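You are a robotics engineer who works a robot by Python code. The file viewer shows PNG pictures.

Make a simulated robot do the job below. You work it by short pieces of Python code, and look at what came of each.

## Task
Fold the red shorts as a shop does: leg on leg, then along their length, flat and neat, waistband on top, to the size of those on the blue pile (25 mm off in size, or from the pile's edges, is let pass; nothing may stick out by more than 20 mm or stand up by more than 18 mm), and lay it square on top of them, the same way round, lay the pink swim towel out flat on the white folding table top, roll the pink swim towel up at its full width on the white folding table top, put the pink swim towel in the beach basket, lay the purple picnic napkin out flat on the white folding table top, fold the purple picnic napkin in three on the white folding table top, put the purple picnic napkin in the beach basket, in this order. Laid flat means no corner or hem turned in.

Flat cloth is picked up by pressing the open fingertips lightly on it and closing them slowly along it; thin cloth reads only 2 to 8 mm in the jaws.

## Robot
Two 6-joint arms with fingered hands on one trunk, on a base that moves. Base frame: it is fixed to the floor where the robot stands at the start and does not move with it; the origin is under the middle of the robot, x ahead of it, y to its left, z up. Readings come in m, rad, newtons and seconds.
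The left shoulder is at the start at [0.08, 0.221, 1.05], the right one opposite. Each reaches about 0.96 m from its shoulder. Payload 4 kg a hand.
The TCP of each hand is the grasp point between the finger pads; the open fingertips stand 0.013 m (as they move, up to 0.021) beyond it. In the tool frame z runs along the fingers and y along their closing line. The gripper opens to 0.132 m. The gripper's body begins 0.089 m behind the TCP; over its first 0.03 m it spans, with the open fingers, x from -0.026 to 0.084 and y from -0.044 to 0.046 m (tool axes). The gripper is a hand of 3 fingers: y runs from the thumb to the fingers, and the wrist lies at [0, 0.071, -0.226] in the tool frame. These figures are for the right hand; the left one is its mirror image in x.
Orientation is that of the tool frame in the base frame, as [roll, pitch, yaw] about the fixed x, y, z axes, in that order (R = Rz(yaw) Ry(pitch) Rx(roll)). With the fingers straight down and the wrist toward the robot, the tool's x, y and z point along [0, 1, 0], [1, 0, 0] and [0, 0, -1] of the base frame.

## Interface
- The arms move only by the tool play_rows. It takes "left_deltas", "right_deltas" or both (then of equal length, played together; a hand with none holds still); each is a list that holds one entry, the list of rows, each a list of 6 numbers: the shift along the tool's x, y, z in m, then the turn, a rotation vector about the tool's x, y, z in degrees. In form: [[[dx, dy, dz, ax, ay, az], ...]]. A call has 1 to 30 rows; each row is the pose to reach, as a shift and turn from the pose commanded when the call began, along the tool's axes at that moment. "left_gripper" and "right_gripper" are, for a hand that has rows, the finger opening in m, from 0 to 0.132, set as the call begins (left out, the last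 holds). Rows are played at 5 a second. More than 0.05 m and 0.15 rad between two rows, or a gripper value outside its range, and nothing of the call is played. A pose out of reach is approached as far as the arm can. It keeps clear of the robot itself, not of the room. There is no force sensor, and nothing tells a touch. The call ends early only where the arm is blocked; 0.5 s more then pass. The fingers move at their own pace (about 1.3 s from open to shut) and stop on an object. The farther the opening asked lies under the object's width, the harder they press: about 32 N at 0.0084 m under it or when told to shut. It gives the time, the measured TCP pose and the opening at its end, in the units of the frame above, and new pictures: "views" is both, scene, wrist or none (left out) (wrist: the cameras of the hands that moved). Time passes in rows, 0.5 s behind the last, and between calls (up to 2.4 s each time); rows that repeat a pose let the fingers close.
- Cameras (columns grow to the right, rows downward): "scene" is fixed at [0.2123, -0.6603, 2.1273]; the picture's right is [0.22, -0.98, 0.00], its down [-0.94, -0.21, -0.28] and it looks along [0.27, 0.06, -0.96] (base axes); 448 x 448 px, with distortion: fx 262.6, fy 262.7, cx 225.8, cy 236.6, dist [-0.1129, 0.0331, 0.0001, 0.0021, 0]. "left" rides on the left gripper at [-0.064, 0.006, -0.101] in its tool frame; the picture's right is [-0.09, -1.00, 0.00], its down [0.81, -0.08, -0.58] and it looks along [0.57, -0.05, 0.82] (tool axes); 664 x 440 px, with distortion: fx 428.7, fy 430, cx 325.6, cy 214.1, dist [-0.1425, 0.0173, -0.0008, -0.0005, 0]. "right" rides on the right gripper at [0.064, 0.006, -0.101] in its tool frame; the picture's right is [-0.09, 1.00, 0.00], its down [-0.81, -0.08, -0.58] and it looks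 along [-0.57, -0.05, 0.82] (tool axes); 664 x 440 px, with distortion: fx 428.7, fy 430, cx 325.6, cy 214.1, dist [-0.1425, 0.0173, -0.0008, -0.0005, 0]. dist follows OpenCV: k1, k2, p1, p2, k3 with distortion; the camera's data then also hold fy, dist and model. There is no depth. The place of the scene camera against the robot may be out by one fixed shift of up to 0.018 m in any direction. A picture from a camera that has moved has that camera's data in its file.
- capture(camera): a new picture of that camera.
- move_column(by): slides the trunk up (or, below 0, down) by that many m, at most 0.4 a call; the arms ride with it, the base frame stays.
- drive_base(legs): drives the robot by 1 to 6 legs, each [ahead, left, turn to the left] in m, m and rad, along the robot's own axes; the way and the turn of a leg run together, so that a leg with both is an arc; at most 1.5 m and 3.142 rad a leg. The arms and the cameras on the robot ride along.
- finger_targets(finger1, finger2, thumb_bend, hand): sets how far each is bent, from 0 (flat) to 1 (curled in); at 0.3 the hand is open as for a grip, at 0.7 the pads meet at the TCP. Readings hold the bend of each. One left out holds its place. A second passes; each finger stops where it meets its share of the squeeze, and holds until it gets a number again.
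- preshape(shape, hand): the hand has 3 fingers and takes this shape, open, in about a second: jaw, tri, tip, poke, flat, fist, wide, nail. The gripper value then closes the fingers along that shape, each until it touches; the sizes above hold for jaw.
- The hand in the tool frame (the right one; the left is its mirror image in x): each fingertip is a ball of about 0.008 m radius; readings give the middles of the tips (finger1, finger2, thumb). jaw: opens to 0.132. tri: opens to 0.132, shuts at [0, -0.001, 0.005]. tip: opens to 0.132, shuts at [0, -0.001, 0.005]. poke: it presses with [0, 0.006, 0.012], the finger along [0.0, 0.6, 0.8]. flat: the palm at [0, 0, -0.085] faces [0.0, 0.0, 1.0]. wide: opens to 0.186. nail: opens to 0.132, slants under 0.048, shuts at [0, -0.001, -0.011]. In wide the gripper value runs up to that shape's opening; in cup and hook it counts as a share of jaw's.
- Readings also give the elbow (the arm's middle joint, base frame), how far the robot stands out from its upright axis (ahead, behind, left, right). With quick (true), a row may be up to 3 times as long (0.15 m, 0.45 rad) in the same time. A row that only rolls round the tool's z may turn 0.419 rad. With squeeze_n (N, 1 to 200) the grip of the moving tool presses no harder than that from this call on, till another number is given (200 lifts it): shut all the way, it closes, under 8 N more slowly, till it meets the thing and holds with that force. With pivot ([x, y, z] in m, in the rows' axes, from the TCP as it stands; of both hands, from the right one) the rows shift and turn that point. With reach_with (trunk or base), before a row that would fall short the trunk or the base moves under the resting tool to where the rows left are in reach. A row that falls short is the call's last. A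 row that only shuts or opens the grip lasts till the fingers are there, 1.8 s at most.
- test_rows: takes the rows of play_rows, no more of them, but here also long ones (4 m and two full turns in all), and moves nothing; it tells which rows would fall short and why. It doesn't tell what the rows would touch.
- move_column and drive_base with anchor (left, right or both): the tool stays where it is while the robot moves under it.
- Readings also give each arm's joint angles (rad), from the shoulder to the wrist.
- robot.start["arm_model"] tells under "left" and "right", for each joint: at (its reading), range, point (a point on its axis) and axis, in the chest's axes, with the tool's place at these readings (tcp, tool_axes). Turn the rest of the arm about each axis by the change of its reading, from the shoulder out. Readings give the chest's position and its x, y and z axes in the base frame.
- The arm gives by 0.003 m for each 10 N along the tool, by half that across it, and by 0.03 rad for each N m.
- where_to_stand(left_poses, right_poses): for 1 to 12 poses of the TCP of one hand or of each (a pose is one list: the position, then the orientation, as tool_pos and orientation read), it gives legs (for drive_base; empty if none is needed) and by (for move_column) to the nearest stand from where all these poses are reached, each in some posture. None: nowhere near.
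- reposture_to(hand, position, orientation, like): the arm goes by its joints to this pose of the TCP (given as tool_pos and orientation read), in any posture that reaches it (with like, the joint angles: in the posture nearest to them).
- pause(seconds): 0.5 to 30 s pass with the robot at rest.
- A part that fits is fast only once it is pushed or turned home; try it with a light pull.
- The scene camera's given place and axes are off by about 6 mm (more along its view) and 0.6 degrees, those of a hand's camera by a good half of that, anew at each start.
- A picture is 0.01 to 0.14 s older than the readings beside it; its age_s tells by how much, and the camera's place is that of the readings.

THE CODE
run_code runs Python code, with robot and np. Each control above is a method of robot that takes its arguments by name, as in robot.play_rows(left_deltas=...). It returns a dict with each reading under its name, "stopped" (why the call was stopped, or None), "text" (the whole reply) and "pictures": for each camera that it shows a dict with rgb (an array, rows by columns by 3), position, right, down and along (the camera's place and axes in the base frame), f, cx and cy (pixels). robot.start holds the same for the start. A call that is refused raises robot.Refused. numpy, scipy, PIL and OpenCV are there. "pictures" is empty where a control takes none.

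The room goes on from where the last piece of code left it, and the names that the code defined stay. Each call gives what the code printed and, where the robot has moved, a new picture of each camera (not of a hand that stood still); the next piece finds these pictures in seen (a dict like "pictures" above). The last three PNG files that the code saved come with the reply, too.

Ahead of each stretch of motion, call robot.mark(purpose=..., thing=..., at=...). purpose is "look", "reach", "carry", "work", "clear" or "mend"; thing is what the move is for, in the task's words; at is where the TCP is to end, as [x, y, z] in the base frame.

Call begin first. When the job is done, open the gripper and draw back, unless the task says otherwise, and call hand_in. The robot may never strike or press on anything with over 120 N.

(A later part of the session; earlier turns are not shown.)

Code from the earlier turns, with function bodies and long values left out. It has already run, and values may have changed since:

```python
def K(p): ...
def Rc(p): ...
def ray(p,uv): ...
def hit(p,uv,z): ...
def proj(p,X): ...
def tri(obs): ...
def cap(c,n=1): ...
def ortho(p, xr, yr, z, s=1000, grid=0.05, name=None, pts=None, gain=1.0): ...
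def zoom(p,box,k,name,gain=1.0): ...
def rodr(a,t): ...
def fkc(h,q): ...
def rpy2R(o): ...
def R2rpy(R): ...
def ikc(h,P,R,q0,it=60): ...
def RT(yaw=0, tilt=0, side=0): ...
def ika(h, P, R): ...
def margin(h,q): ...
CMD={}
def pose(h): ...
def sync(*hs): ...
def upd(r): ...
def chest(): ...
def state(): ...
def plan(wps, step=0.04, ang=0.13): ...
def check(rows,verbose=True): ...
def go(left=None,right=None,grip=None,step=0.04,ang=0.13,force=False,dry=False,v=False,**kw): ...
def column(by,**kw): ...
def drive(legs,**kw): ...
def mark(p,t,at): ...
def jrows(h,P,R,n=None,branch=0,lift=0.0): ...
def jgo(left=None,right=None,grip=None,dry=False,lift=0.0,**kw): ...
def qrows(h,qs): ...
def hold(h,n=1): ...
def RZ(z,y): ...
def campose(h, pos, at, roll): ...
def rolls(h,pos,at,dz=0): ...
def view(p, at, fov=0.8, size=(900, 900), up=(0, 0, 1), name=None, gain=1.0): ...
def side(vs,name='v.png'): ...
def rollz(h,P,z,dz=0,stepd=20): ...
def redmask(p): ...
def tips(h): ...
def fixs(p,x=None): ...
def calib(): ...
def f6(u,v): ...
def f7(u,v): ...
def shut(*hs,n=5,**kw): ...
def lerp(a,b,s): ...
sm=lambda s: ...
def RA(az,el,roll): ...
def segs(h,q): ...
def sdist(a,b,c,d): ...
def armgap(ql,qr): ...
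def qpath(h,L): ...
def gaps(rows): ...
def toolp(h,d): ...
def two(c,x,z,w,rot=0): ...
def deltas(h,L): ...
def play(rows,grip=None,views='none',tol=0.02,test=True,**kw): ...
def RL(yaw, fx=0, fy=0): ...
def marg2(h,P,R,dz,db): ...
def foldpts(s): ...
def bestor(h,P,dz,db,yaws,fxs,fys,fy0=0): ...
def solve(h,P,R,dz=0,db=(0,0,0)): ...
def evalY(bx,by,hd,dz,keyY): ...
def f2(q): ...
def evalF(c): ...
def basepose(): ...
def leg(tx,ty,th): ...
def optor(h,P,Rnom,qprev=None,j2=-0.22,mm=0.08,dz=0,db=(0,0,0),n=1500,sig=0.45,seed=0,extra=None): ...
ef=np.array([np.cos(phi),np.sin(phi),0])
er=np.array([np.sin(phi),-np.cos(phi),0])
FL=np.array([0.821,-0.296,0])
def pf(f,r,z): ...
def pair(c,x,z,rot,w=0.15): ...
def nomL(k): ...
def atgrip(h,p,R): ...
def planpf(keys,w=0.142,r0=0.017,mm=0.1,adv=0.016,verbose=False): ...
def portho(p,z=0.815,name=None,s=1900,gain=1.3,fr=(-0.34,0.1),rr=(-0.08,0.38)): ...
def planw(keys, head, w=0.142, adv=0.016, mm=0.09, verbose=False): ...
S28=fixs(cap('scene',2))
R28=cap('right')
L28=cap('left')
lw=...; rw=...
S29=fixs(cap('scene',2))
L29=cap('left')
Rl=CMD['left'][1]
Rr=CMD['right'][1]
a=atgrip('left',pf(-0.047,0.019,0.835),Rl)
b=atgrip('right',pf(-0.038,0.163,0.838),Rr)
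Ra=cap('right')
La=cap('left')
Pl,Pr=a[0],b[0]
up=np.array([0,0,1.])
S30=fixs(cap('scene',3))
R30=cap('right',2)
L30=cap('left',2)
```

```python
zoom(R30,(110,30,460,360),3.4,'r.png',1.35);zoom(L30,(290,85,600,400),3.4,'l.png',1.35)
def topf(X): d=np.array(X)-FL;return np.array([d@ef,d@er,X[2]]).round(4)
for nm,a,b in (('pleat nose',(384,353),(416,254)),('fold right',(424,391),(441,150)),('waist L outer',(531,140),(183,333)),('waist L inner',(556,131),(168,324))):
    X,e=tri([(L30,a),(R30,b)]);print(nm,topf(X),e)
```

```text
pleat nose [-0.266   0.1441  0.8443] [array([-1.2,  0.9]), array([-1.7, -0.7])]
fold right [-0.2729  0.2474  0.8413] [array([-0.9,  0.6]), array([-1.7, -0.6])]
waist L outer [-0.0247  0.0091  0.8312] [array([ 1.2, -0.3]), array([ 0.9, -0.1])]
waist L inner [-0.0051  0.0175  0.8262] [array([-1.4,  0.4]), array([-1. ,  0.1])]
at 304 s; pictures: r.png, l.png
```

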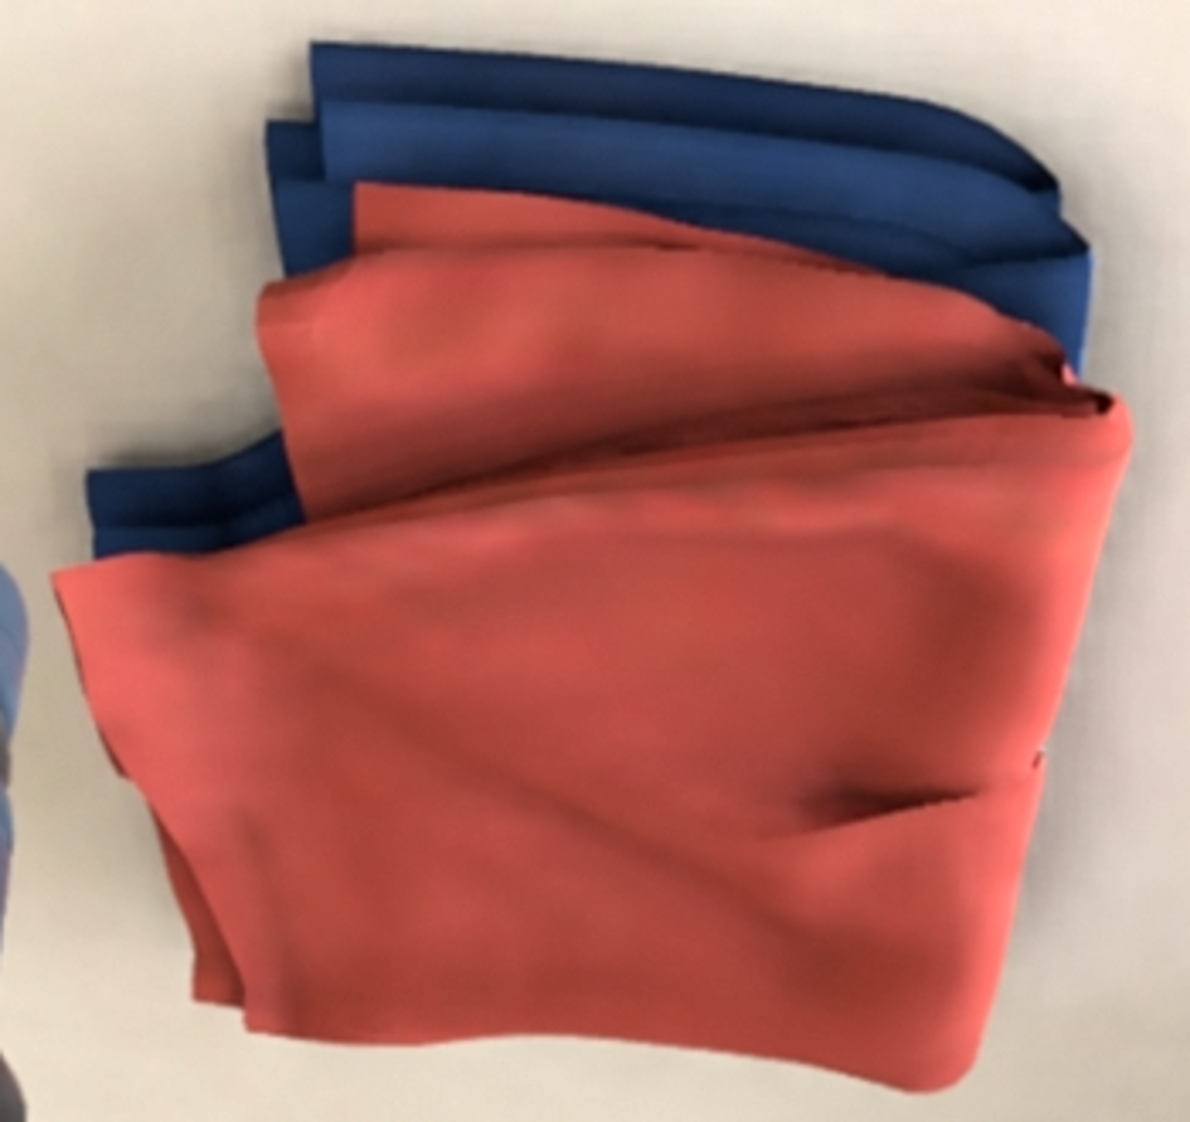

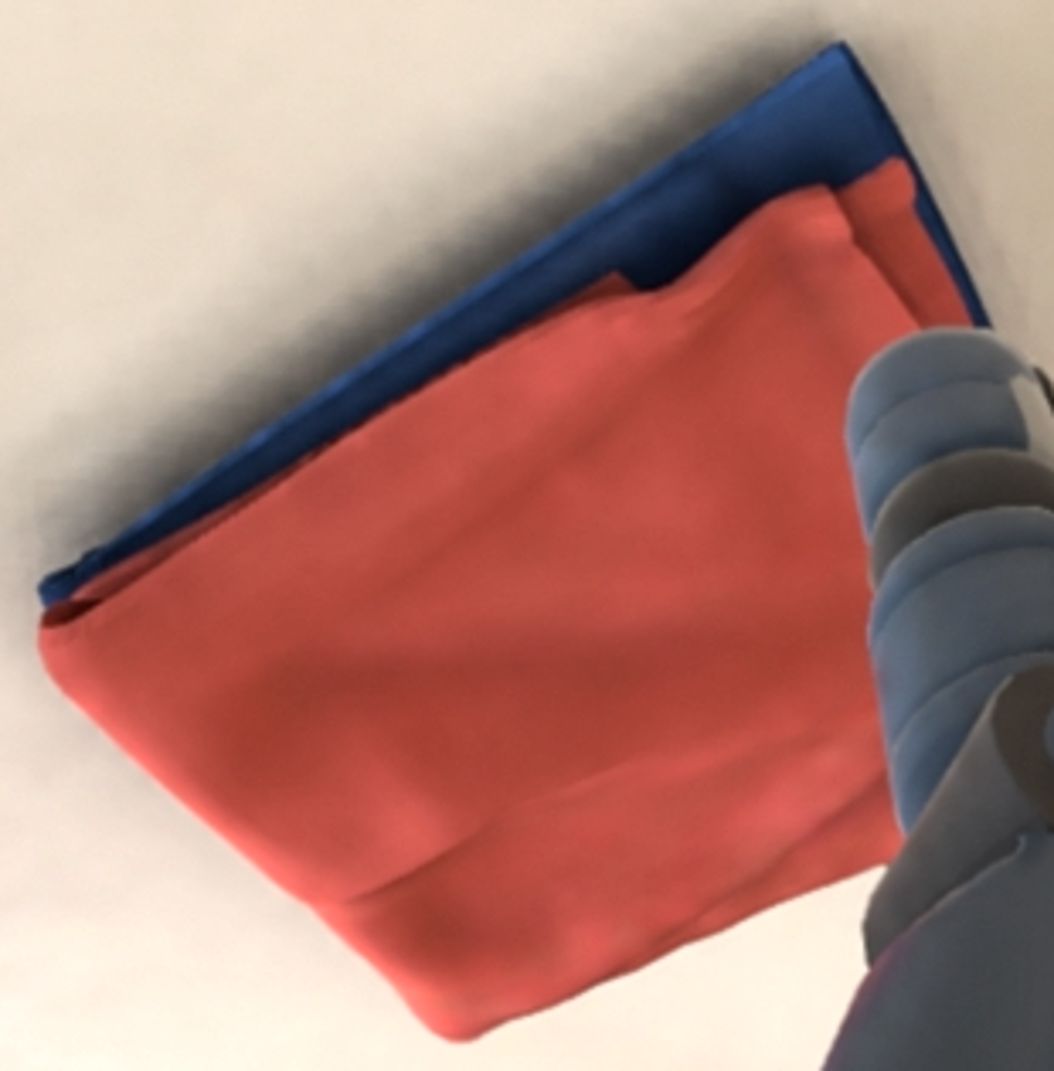

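```python
print(state())
import inspect
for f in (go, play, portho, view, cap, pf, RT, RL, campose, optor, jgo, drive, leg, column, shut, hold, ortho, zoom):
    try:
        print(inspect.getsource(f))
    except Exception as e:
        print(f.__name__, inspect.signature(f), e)
```

```text
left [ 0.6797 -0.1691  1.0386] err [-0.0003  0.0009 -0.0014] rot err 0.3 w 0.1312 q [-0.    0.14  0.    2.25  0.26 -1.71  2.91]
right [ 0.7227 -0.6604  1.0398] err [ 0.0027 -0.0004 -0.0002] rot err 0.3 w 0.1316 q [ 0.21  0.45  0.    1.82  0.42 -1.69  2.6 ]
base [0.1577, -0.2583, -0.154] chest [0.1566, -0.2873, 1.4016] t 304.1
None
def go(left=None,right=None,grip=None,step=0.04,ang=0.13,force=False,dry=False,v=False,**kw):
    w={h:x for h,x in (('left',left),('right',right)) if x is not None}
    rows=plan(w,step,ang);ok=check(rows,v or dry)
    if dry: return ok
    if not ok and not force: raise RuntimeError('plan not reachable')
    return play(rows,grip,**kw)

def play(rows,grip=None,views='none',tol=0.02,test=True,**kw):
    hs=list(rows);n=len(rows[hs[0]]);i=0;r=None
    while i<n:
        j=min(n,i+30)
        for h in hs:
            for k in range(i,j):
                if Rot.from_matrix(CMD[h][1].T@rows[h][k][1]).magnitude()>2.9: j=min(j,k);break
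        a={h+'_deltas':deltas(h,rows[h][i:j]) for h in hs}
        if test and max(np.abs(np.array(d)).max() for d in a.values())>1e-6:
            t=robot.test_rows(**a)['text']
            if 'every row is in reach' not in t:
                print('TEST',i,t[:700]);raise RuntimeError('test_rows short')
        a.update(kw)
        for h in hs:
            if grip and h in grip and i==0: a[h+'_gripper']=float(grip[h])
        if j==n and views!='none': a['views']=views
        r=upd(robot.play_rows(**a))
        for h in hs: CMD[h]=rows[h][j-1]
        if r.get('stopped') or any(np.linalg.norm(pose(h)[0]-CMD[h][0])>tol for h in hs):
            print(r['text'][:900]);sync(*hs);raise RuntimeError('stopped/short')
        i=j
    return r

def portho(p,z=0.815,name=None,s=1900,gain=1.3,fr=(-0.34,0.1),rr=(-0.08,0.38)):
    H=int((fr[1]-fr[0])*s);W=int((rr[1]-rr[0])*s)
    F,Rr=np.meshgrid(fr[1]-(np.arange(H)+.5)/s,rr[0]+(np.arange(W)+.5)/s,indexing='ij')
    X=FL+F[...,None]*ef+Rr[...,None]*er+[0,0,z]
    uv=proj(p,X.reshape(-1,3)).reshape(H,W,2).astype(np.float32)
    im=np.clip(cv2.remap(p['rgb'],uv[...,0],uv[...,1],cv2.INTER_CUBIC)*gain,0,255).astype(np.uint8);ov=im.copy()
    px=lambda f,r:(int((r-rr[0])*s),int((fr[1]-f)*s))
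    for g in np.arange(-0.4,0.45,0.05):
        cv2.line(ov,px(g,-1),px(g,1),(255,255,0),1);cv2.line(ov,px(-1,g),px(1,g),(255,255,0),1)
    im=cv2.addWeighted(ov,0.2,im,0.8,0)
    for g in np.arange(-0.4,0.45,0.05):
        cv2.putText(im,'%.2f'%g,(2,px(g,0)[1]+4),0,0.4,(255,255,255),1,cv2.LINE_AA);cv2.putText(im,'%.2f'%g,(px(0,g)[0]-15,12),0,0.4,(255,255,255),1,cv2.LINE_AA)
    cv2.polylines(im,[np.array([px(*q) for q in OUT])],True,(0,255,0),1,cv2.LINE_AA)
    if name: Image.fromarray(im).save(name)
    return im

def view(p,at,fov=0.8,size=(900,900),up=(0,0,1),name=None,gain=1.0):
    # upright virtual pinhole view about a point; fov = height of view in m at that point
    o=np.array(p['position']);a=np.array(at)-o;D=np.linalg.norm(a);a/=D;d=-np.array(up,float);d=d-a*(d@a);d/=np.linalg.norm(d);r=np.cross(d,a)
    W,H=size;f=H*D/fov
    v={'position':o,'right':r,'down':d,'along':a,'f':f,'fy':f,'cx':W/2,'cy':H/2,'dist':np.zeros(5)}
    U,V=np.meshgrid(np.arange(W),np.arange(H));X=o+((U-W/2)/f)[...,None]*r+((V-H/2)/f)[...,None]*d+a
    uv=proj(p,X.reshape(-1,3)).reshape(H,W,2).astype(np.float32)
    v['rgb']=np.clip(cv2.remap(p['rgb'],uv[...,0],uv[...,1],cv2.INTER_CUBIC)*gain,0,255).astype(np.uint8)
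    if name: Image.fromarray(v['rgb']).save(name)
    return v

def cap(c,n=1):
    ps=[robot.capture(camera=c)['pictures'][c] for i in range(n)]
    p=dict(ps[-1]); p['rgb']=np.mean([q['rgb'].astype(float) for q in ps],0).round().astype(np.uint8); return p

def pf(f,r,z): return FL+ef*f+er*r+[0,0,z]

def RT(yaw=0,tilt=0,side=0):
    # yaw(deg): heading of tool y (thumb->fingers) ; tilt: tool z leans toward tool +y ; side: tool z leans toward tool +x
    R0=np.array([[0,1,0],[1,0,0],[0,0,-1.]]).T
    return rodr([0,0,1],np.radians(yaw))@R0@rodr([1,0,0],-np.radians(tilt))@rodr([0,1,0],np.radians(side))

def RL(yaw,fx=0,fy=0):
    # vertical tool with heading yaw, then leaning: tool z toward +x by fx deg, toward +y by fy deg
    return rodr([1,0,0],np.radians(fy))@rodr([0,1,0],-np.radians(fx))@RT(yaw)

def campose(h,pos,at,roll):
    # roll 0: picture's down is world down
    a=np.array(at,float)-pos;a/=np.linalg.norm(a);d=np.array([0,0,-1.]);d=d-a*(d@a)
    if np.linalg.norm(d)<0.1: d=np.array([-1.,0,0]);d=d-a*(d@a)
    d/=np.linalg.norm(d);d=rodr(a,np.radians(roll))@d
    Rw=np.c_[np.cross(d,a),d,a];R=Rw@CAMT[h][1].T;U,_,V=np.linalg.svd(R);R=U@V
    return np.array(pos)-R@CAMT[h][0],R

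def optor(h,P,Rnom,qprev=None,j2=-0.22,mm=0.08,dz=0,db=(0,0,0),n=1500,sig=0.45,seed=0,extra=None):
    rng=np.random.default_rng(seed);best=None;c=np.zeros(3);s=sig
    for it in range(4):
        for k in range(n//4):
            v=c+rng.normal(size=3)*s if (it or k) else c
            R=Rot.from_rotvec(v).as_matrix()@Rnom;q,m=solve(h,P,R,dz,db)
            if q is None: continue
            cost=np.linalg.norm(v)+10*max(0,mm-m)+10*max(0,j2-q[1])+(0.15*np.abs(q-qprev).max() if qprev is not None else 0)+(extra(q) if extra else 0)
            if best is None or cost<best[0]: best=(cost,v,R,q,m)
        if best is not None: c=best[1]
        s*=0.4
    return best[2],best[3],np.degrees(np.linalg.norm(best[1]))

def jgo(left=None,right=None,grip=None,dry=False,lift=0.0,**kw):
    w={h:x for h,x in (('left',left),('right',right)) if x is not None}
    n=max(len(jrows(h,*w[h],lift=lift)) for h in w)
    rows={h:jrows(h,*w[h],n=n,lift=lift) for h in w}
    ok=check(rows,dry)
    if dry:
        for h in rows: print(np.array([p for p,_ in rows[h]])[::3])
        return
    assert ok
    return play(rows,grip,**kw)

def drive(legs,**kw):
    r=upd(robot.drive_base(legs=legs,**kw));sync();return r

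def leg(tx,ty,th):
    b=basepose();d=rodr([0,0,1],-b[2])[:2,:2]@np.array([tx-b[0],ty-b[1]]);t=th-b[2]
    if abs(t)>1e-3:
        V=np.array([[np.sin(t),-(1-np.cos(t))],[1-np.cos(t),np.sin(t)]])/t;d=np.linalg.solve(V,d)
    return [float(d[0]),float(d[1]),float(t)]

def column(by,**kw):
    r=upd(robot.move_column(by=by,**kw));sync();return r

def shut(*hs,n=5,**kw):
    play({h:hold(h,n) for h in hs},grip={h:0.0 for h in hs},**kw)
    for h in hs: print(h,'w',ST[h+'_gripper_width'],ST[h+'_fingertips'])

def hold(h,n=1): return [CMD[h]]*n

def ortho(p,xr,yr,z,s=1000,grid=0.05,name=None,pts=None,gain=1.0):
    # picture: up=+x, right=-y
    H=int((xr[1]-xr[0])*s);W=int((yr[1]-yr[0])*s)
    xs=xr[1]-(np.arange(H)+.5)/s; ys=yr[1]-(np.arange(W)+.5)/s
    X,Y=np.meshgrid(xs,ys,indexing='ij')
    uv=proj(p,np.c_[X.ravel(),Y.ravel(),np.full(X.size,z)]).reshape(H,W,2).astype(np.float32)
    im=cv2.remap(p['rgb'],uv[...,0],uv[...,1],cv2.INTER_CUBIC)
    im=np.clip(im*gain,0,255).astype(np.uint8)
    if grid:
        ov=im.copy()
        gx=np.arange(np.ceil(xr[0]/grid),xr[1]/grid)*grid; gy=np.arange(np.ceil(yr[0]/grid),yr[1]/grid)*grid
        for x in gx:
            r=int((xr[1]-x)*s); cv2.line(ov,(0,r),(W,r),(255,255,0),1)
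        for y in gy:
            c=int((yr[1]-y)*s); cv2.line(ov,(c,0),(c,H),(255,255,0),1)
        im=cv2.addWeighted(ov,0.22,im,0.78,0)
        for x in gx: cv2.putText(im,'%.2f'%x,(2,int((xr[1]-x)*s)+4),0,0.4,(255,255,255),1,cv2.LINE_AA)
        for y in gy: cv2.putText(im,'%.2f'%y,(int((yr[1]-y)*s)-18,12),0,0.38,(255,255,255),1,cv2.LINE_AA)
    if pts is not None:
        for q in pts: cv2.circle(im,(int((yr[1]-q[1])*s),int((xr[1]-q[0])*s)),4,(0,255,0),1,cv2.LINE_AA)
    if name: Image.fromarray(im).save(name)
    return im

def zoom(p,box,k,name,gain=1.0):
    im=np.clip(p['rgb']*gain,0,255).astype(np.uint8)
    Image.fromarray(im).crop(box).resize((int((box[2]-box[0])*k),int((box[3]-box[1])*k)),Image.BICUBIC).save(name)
at 304 s; pictures: none, as the robot has not moved
```

```python
S31=fixs(cap('scene',4));L31=cap('left',3);R31=cap('right',3)
side([L31['rgb'],R31['rgb']],'a.png')
a=portho(L31,0.83,s=1500);b=portho(R31,0.83,s=1500)
side([a,b],'b.png')
ortho(S31,(0.2,1.15),(-1.6,0.25),0.79,s=750,grid=0.1,name='c.png')
```

```text
at 304 s; pictures: a.png, b.png, c.png
```

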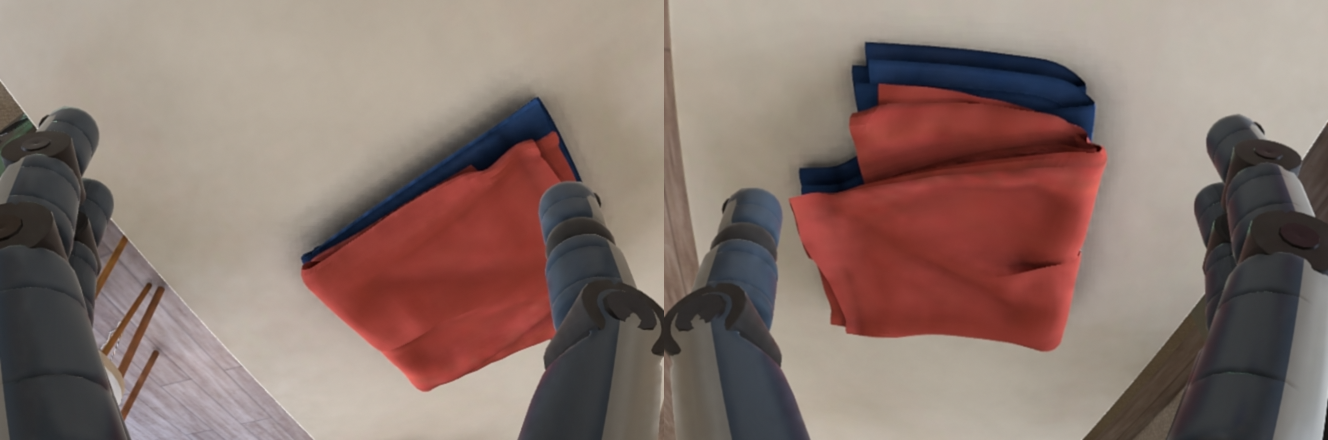

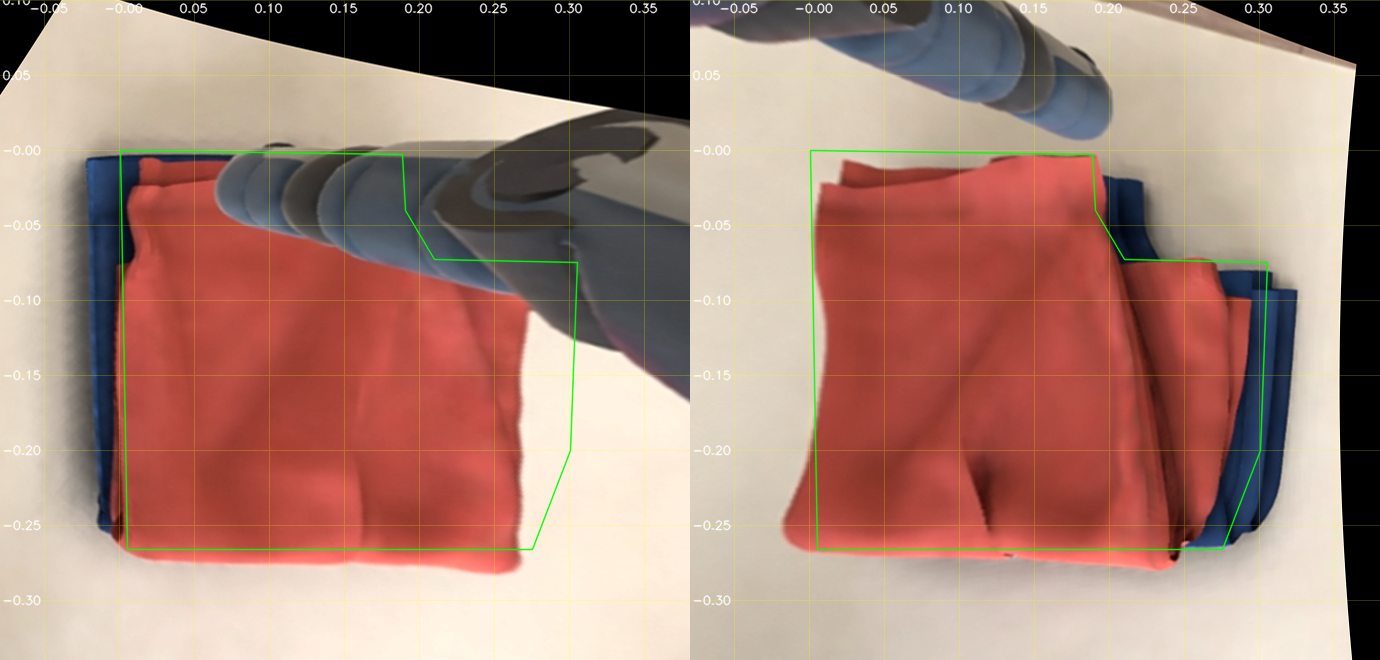

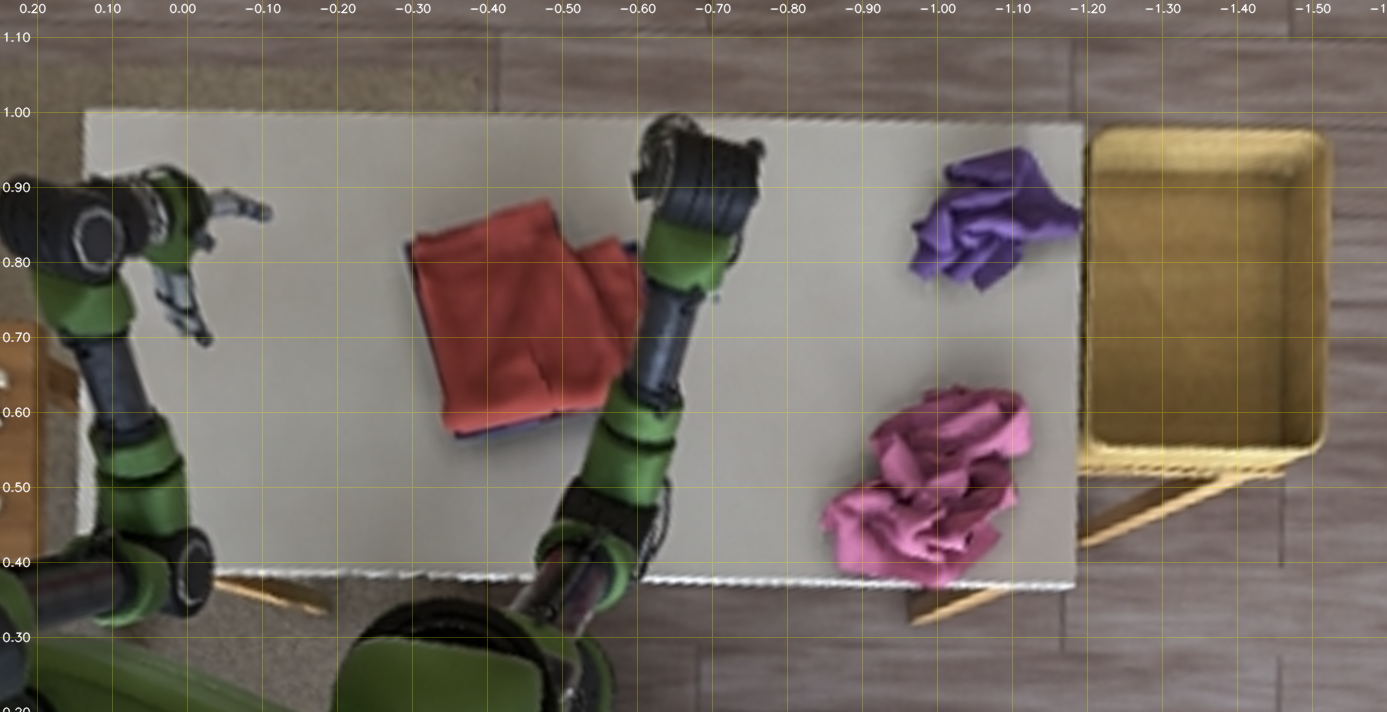

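```python
RLs=RL(150,0,-8);RRs=RL(-160,0,8)
PLs=pf(-0.232,0.045,0.845);PRs=pf(-0.238,0.185,0.85)
print(PLs,PRs)
rows=plan({'left':[(PLs+[0,0.02,0.06],RLs),(PLs,RLs)],'right':[(PRs+[0,-0.02,0.06],RRs),(PRs,RRs)]},0.04,0.13)
check(rows,True);print(gaps(rows))
```

```text
[ 0.6068 -0.3958  0.845 ] [ 0.6348 -0.5331  0.85  ]
chk left n 9 margin -0.14 elbowz 1.02 jump 6.22 qend [-0.59 -0.    0.    1.81 -0.06 -1.02 -2.86] BAD [(1, [-0.16, 0.08, 0.0, 2.22, 0.18, -1.58, 3.02]), (2, [-0.24, 0.04, 0.0, 2.19, 0.14, -1.5, 3.08]), (3, [-0.32, 0.02, 0.0, 2.15, 0.1, -1.42, -3.14])]
chk right n 9 margin 0.34 elbowz 1.02 jump 0.09 qend [ 0.06 -0.    0.    1.84  0.47 -1.25  2.61]  []
[0.3317 0.3009 0.2606 0.2204 0.1802 0.14   0.0999 0.0801 0.0604]
at 304 s; pictures: none, as the robot has not moved
```

```python
RLs=RL(120,0,-8);RRs=RL(-160,0,8)
PLs=pf(-0.228,0.05,0.868);PRs=pf(-0.236,0.188,0.872)
rows=plan({'left':[(PLs+[0,0.02,0.05],RLs),(PLs,RLs)],'right':[(PRs+[0,-0.02,0.05],RRs),(PRs,RRs)]},0.04,0.13)
ok=check(rows,True);print(gaps(rows))
if ok:
    mark('reach','red shorts',PRs)
    play(rows,grip={'left':0.03,'right':0.03})
    state()
    L32=cap('left',2);R32=cap('right',2);side([L32['rgb'],R32['rgb']],'a.png')
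    side([portho(L32,0.84,s=1500),portho(R32,0.84,s=1500)],'b.png')
    for h in ('left','right'): print([np.round(topf(t),3) for t in tips(h)])
```

```text
chk left n 9 margin 0.10 elbowz 1.03 jump 0.08 qend [-0.49  0.03  0.    1.83  0.4  -1.11  2.73]  []
chk right n 9 margin 0.33 elbowz 1.02 jump 0.07 qend [ 0.06  0.02  0.    1.89  0.46 -1.31  2.64]  []
[0.3317 0.3004 0.2599 0.2195 0.179  0.1385 0.098  0.0782 0.0585]
left [ 0.6115 -0.4025  0.8668] err [-0.0004 -0.0028 -0.0012] rot err 0.4 w 0.0289 q [-0.5   0.02  0.    1.82  0.39 -1.09  2.74]
right [ 0.6383 -0.5354  0.8725] err [0.0008 0.0001 0.0005] rot err 0.4 w 0.0284 q [ 0.06  0.01  0.    1.88  0.46 -1.3   2.63]
base [0.1577, -0.2584, -0.154] chest [0.1554, -0.2867, 1.4008] t 306.4
[array([-0.224,  0.028,  0.858]), array([-0.247,  0.035,  0.86 ]), array([-0.223,  0.075,  0.866])]
[array([-0.256,  0.202,  0.865]), array([-0.259,  0.178,  0.867]), array([-0.212,  0.185,  0.869])]
at 306 s; pictures: scene, right, left, a.png, b.png
```

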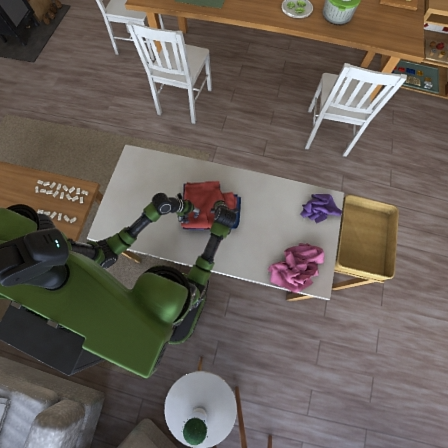

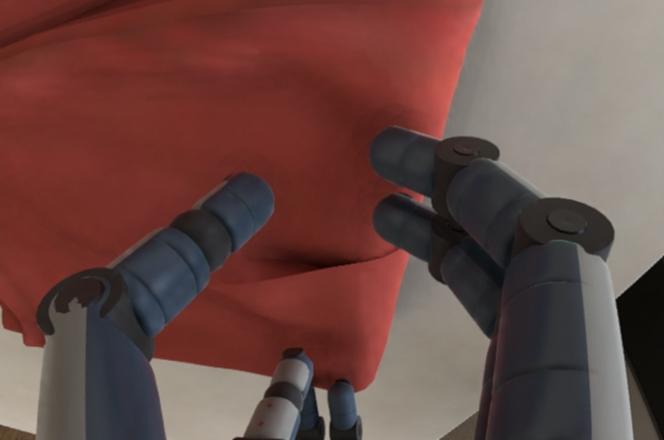

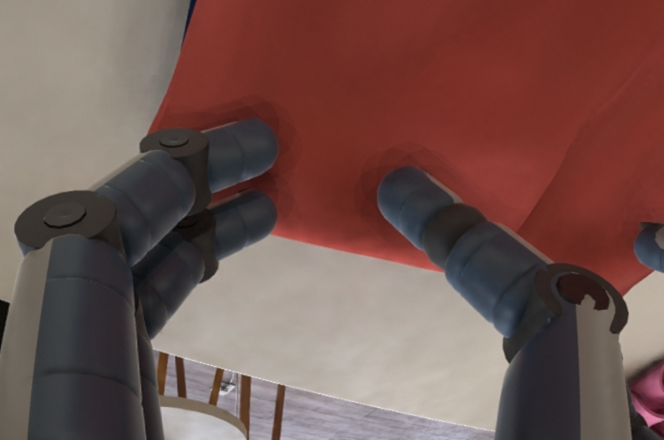

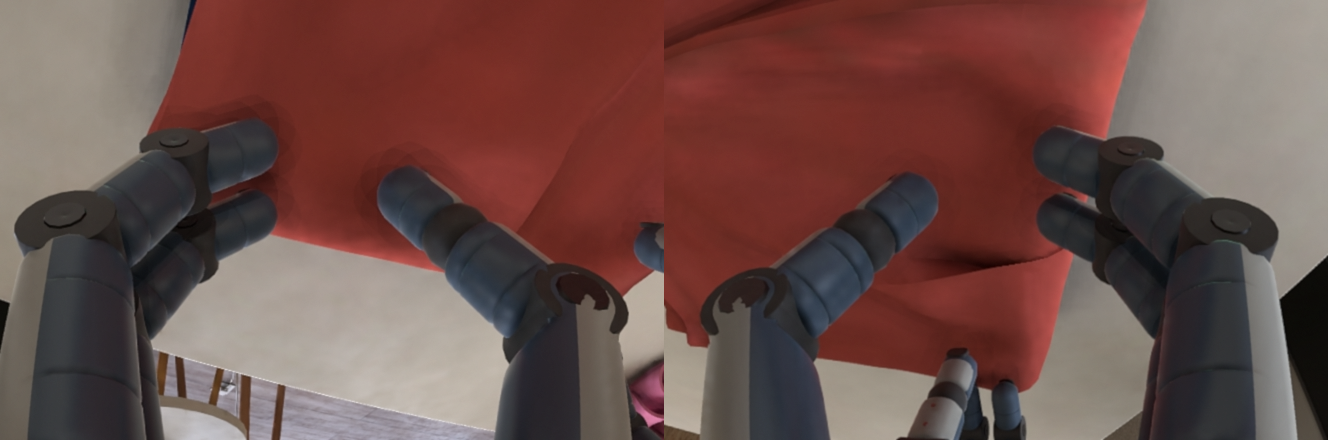

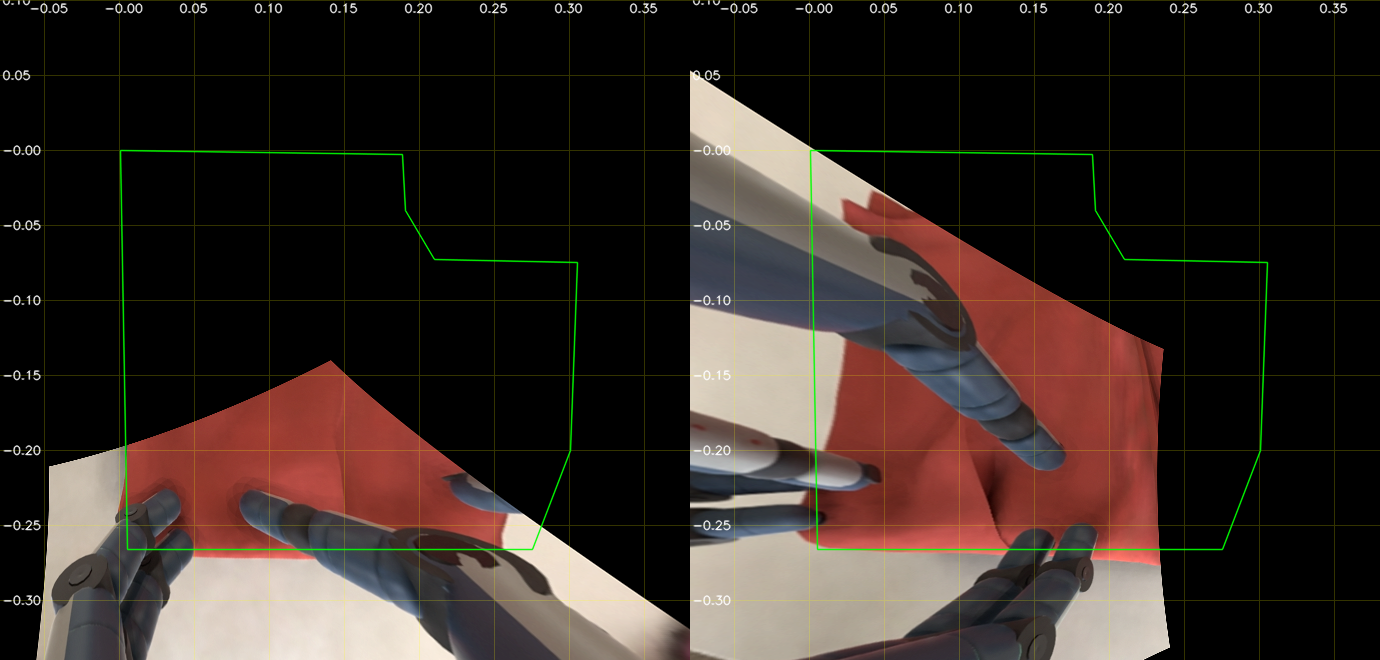

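```python
mark('work','red shorts',pf(-0.232,0.19,0.839))
RLs=RL(120,0,-5)
go(left=[(pf(-0.226,0.054,0.836),RLs)],right=[(pf(-0.232,0.19,0.839),RRs)],step=0.01)
state()
L32=cap('left',2);R32=cap('right',2);side([L32['rgb'],R32['rgb']],'a.png')
for h in ('left','right'): print([np.round(topf(t),3) for t in tips(h)])
```

```text
left [ 0.6136 -0.4044  0.8365] err [-0.0012 -0.0013  0.0005] rot err 0.4 w 0.0297 q [-0.52  0.04  0.    1.72  0.35 -1.04  2.73]
right [ 0.6431 -0.5372  0.8401] err [ 0.0012 -0.0007  0.0011] rot err 0.4 w 0.0284 q [ 0.06  0.01  0.    1.78  0.48 -1.21  2.58]
base [0.1577, -0.2584, -0.154] chest [0.1536, -0.2869, 1.4013] t 307.9
[array([-0.222,  0.031,  0.829]), array([-0.245,  0.038,  0.83 ]), array([-0.22 ,  0.078,  0.834])]
[array([-0.252,  0.204,  0.832]), array([-0.255,  0.181,  0.835]), array([-0.207,  0.188,  0.838])]
at 308 s; pictures: scene, right, left, a.png
```

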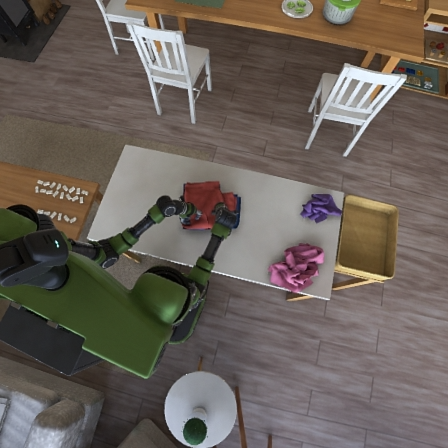

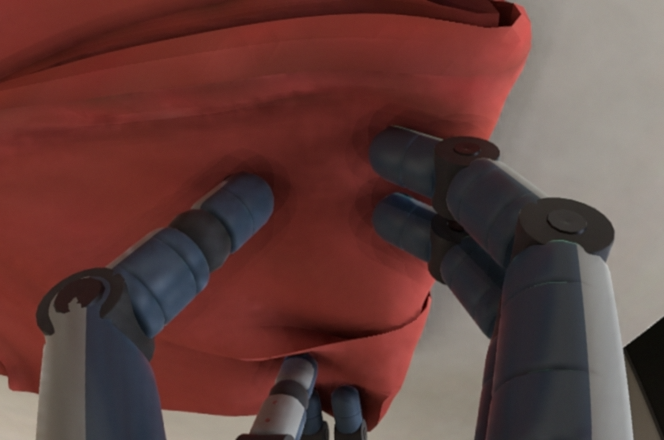

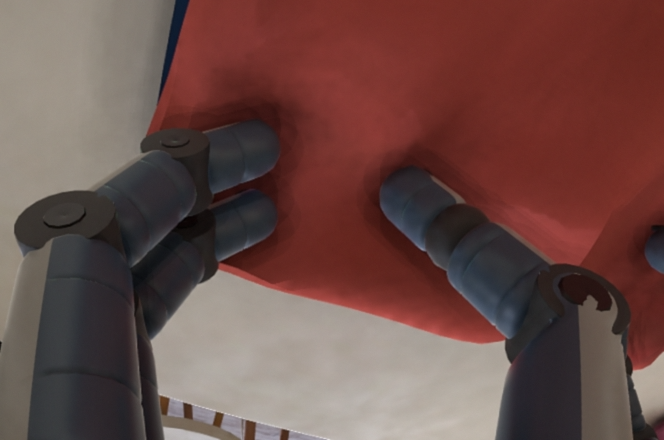

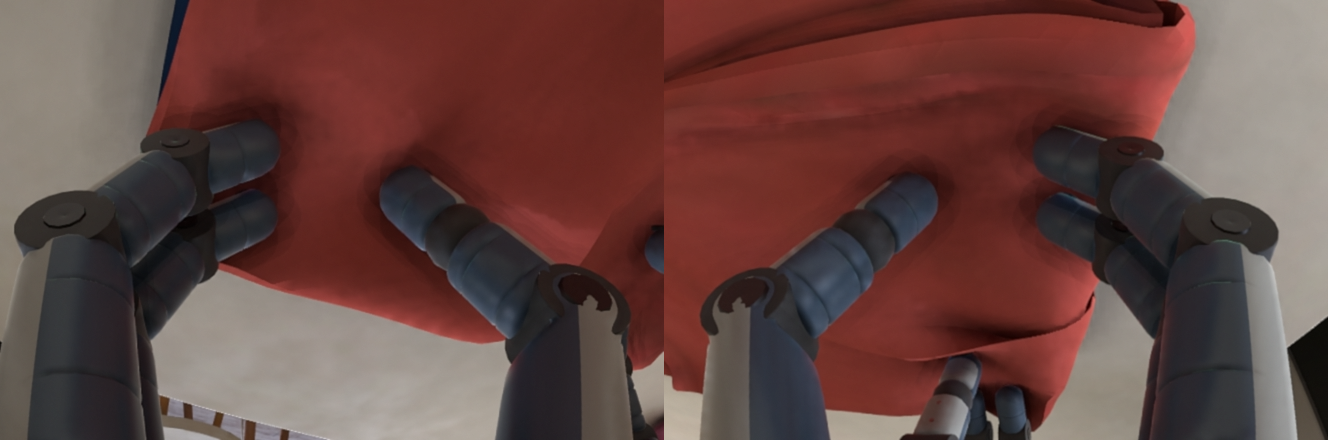

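```python
mark('work','red shorts',pf(-0.23,0.212,0.836))
go(left=[pf(-0.226,0.054,0.8325),None],right=[pf(-0.232,0.19,0.836),pf(-0.230,0.212,0.836)],step=0.005)
state()
L33=cap('left',2);R33=cap('right',2);side([L33['rgb'],R33['rgb']],'a.png')
for h in ('left','right'): print([np.round(topf(t),3) for t in tips(h)])
```

```text
left [ 0.6139 -0.4045  0.8354] err [-0.0009 -0.0014  0.0029] rot err 0.5 w 0.0298 q [-0.52  0.05  0.    1.71  0.35 -1.03  2.73]
right [ 0.6489 -0.5575  0.8369] err [-0.0002 -0.0002  0.0009] rot err 0.2 w 0.0303 q [ 0.11  0.04  0.    1.74  0.5  -1.22  2.54]
base [0.1577, -0.2584, -0.154] chest [0.1531, -0.2866, 1.4013] t 309.7
[array([-0.222,  0.03 ,  0.828]), array([-0.245,  0.037,  0.828]), array([-0.22 ,  0.079,  0.833])]
[array([-0.252,  0.226,  0.829]), array([-0.255,  0.201,  0.832]), array([-0.207,  0.209,  0.834])]
at 310 s; pictures: scene, right, a.png
```

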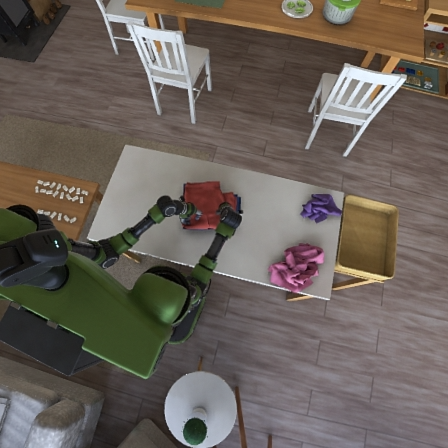

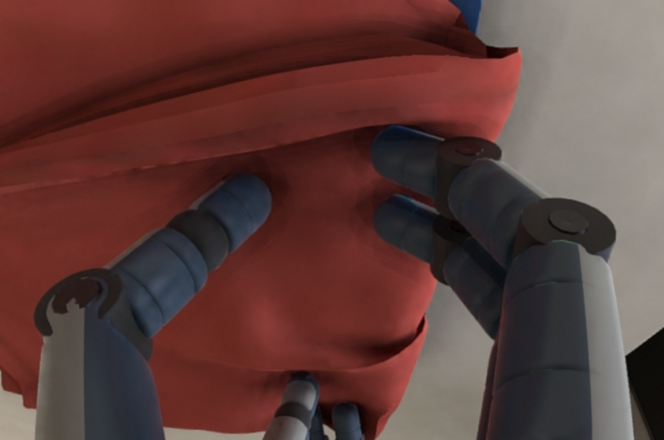

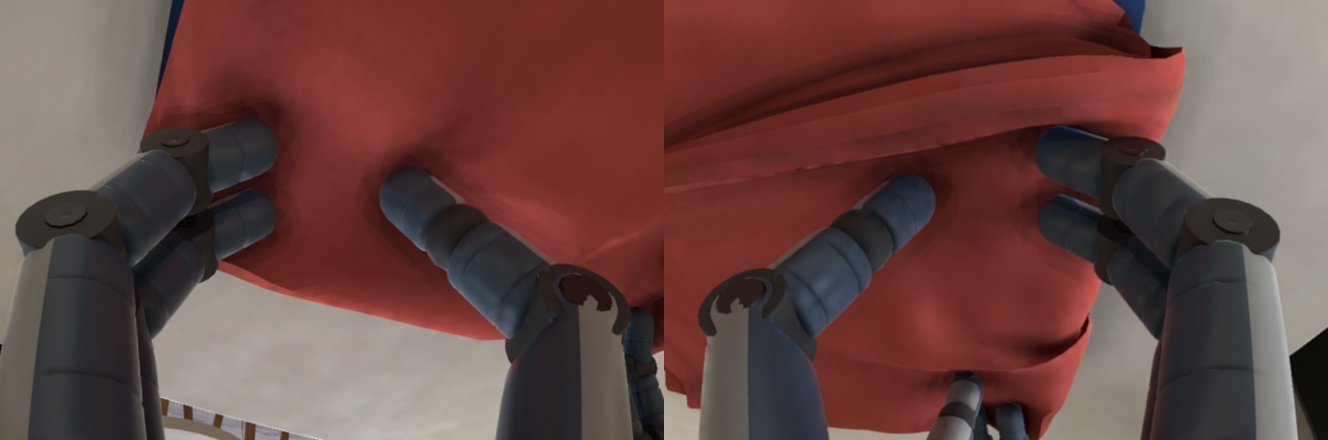

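```python
side([portho(R32,0.83,s=2200,fr=(-0.32,-0.05),rr=(0.0,0.3),gain=1.5),portho(R33,0.83,s=2200,fr=(-0.32,-0.05),rr=(0.0,0.3),gain=1.5)],'b.png')
```

```text
at 310 s; pictures: b.png
```

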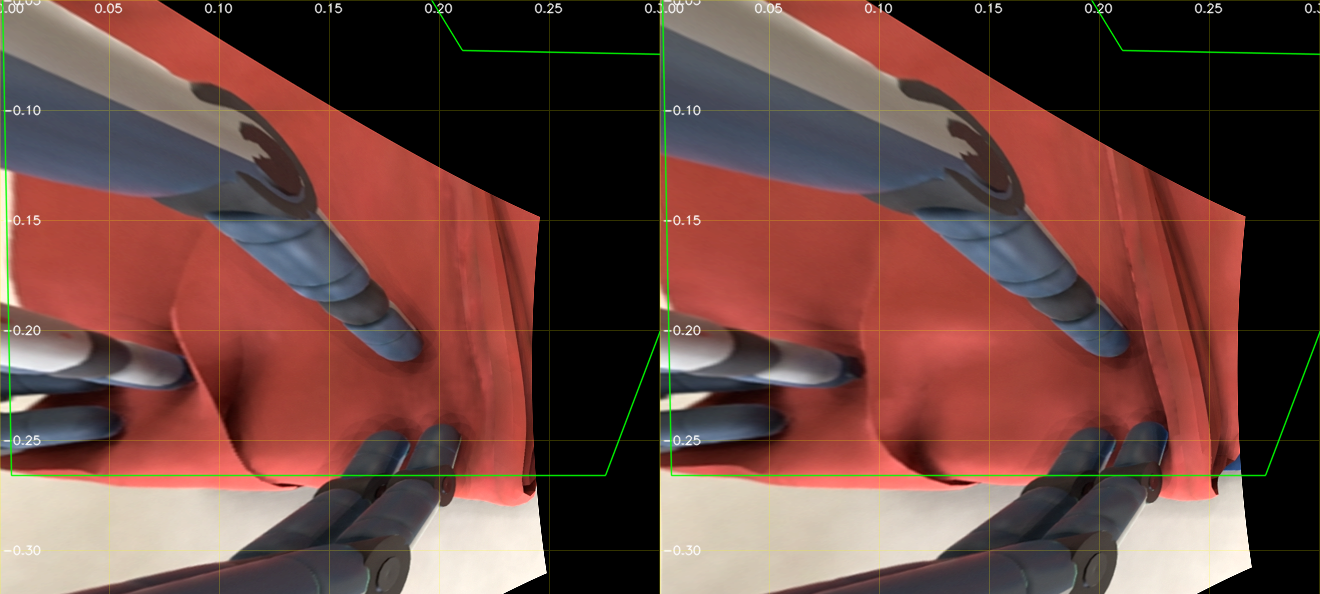

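```python
mark('reach','red shorts',pf(-0.262,0.222,0.885))
go(right=[pf(-0.23,0.212,0.86),(pf(-0.262,0.222,0.885),RL(-166,0,5))],step=0.015,grip={'right':0.05})
state()
L34=cap('left',2);R34=cap('right',2);side([L34['rgb'],R34['rgb']],'a.png')
side([portho(R34,0.83,s=2200,fr=(-0.32,-0.05),rr=(0.0,0.3),gain=1.5),portho(L34,0.83,s=2200,fr=(-0.32,-0.05),rr=(0.0,0.3),gain=1.5)],'b.png')
```

```text
left [ 0.6141 -0.4047  0.8353] err [-0.0007 -0.0016  0.0028] rot err 0.5 w 0.0305 q [-0.52  0.05  0.    1.71  0.35 -1.03  2.73]
right [ 0.621  -0.5756  0.8842] err [ 0.0005 -0.0008 -0.0008] rot err 0.4 w 0.0513 q [ 0.12 -0.01  0.    1.95  0.39 -1.34  2.67]
base [0.1577, -0.2583, -0.154] chest [0.1533, -0.287, 1.4013] t 312.0
at 312 s; pictures: scene, right, a.png, b.png
```

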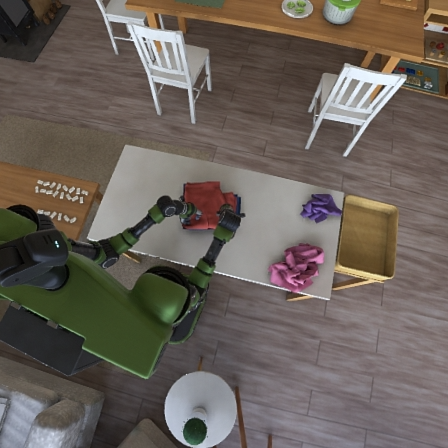

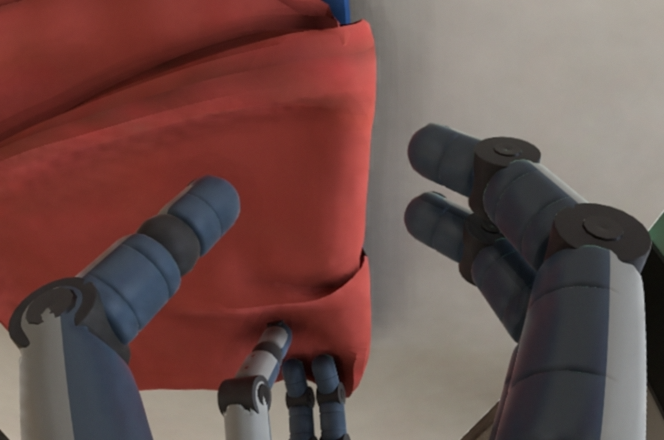

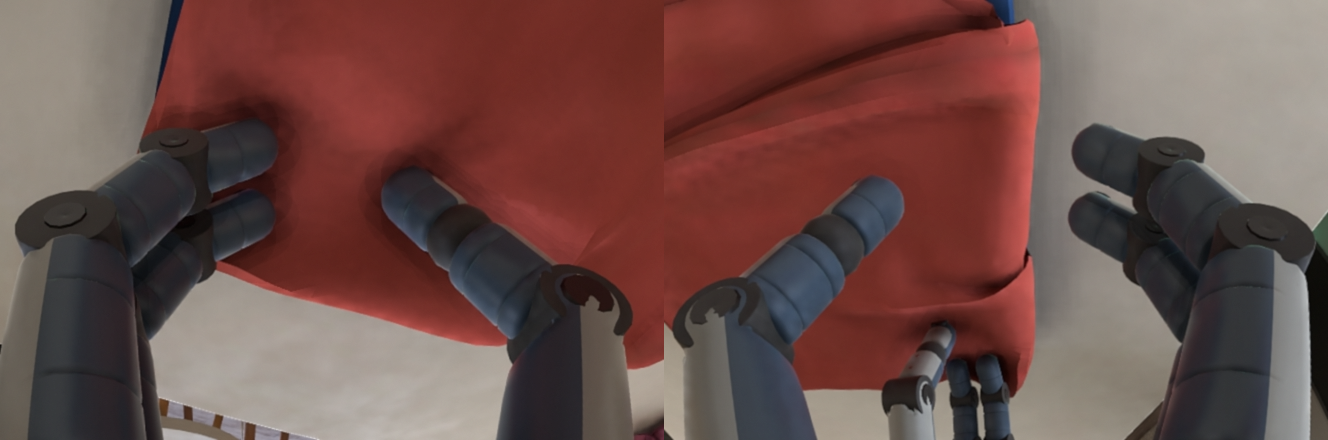

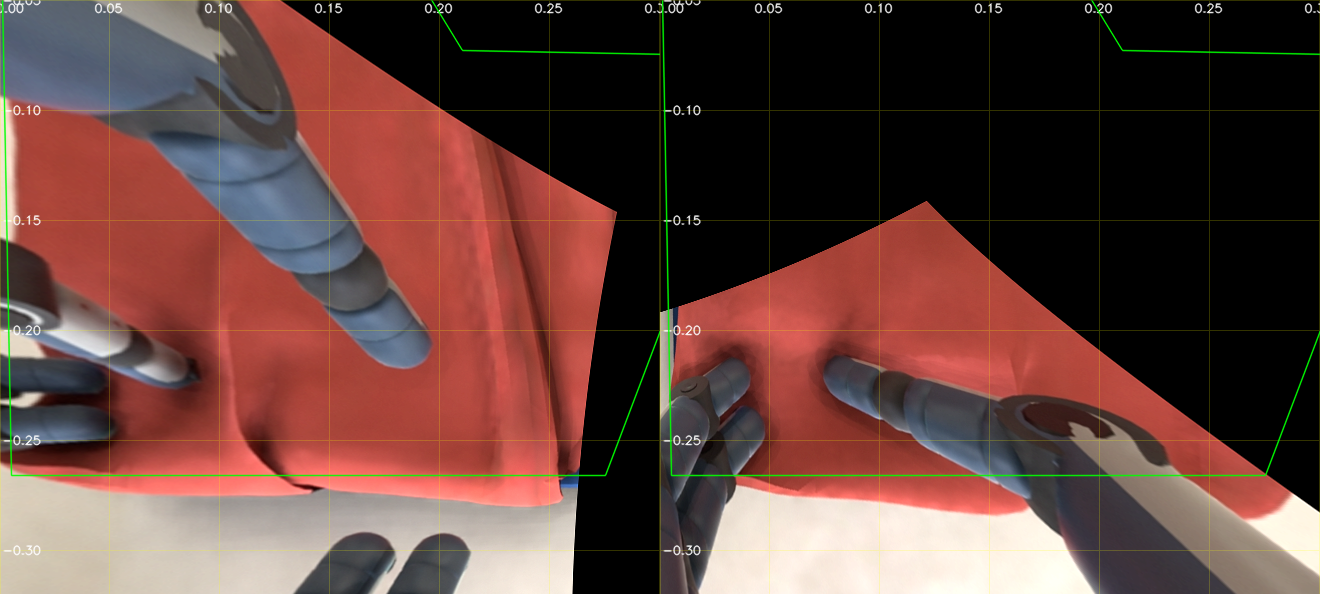

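```python
Rp=RT(-166,-6)
mark('reach','red shorts',pf(-0.268,0.218,0.833))
go(right=[(pf(-0.268,0.218,0.855),Rp),(pf(-0.268,0.218,0.833),Rp)],step=0.012,grip={'right':0.034})
state();print([np.round(topf(t),3) for t in tips('right')])
R35=cap('right',2);side([R35['rgb']],'a.png')
```

```text
left [ 0.614  -0.4047  0.8353] err [-0.0008 -0.0016  0.0028] rot err 0.5 w 0.029 q [-0.52  0.05  0.    1.71  0.35 -1.03  2.73]
right [ 0.616  -0.5722  0.834 ] err [0.0023 0.0002 0.001 ] rot err 0.3 w 0.0345 q [ 0.1  -0.13  0.    1.9   0.39 -1.07  2.57]
base [0.1577, -0.2584, -0.154] chest [0.1544, -0.2871, 1.4009] t 313.6
[array([-0.289,  0.231,  0.827]), array([-0.289,  0.207,  0.827]), array([-0.24 ,  0.218,  0.833])]
at 314 s; pictures: scene, right, a.png
```

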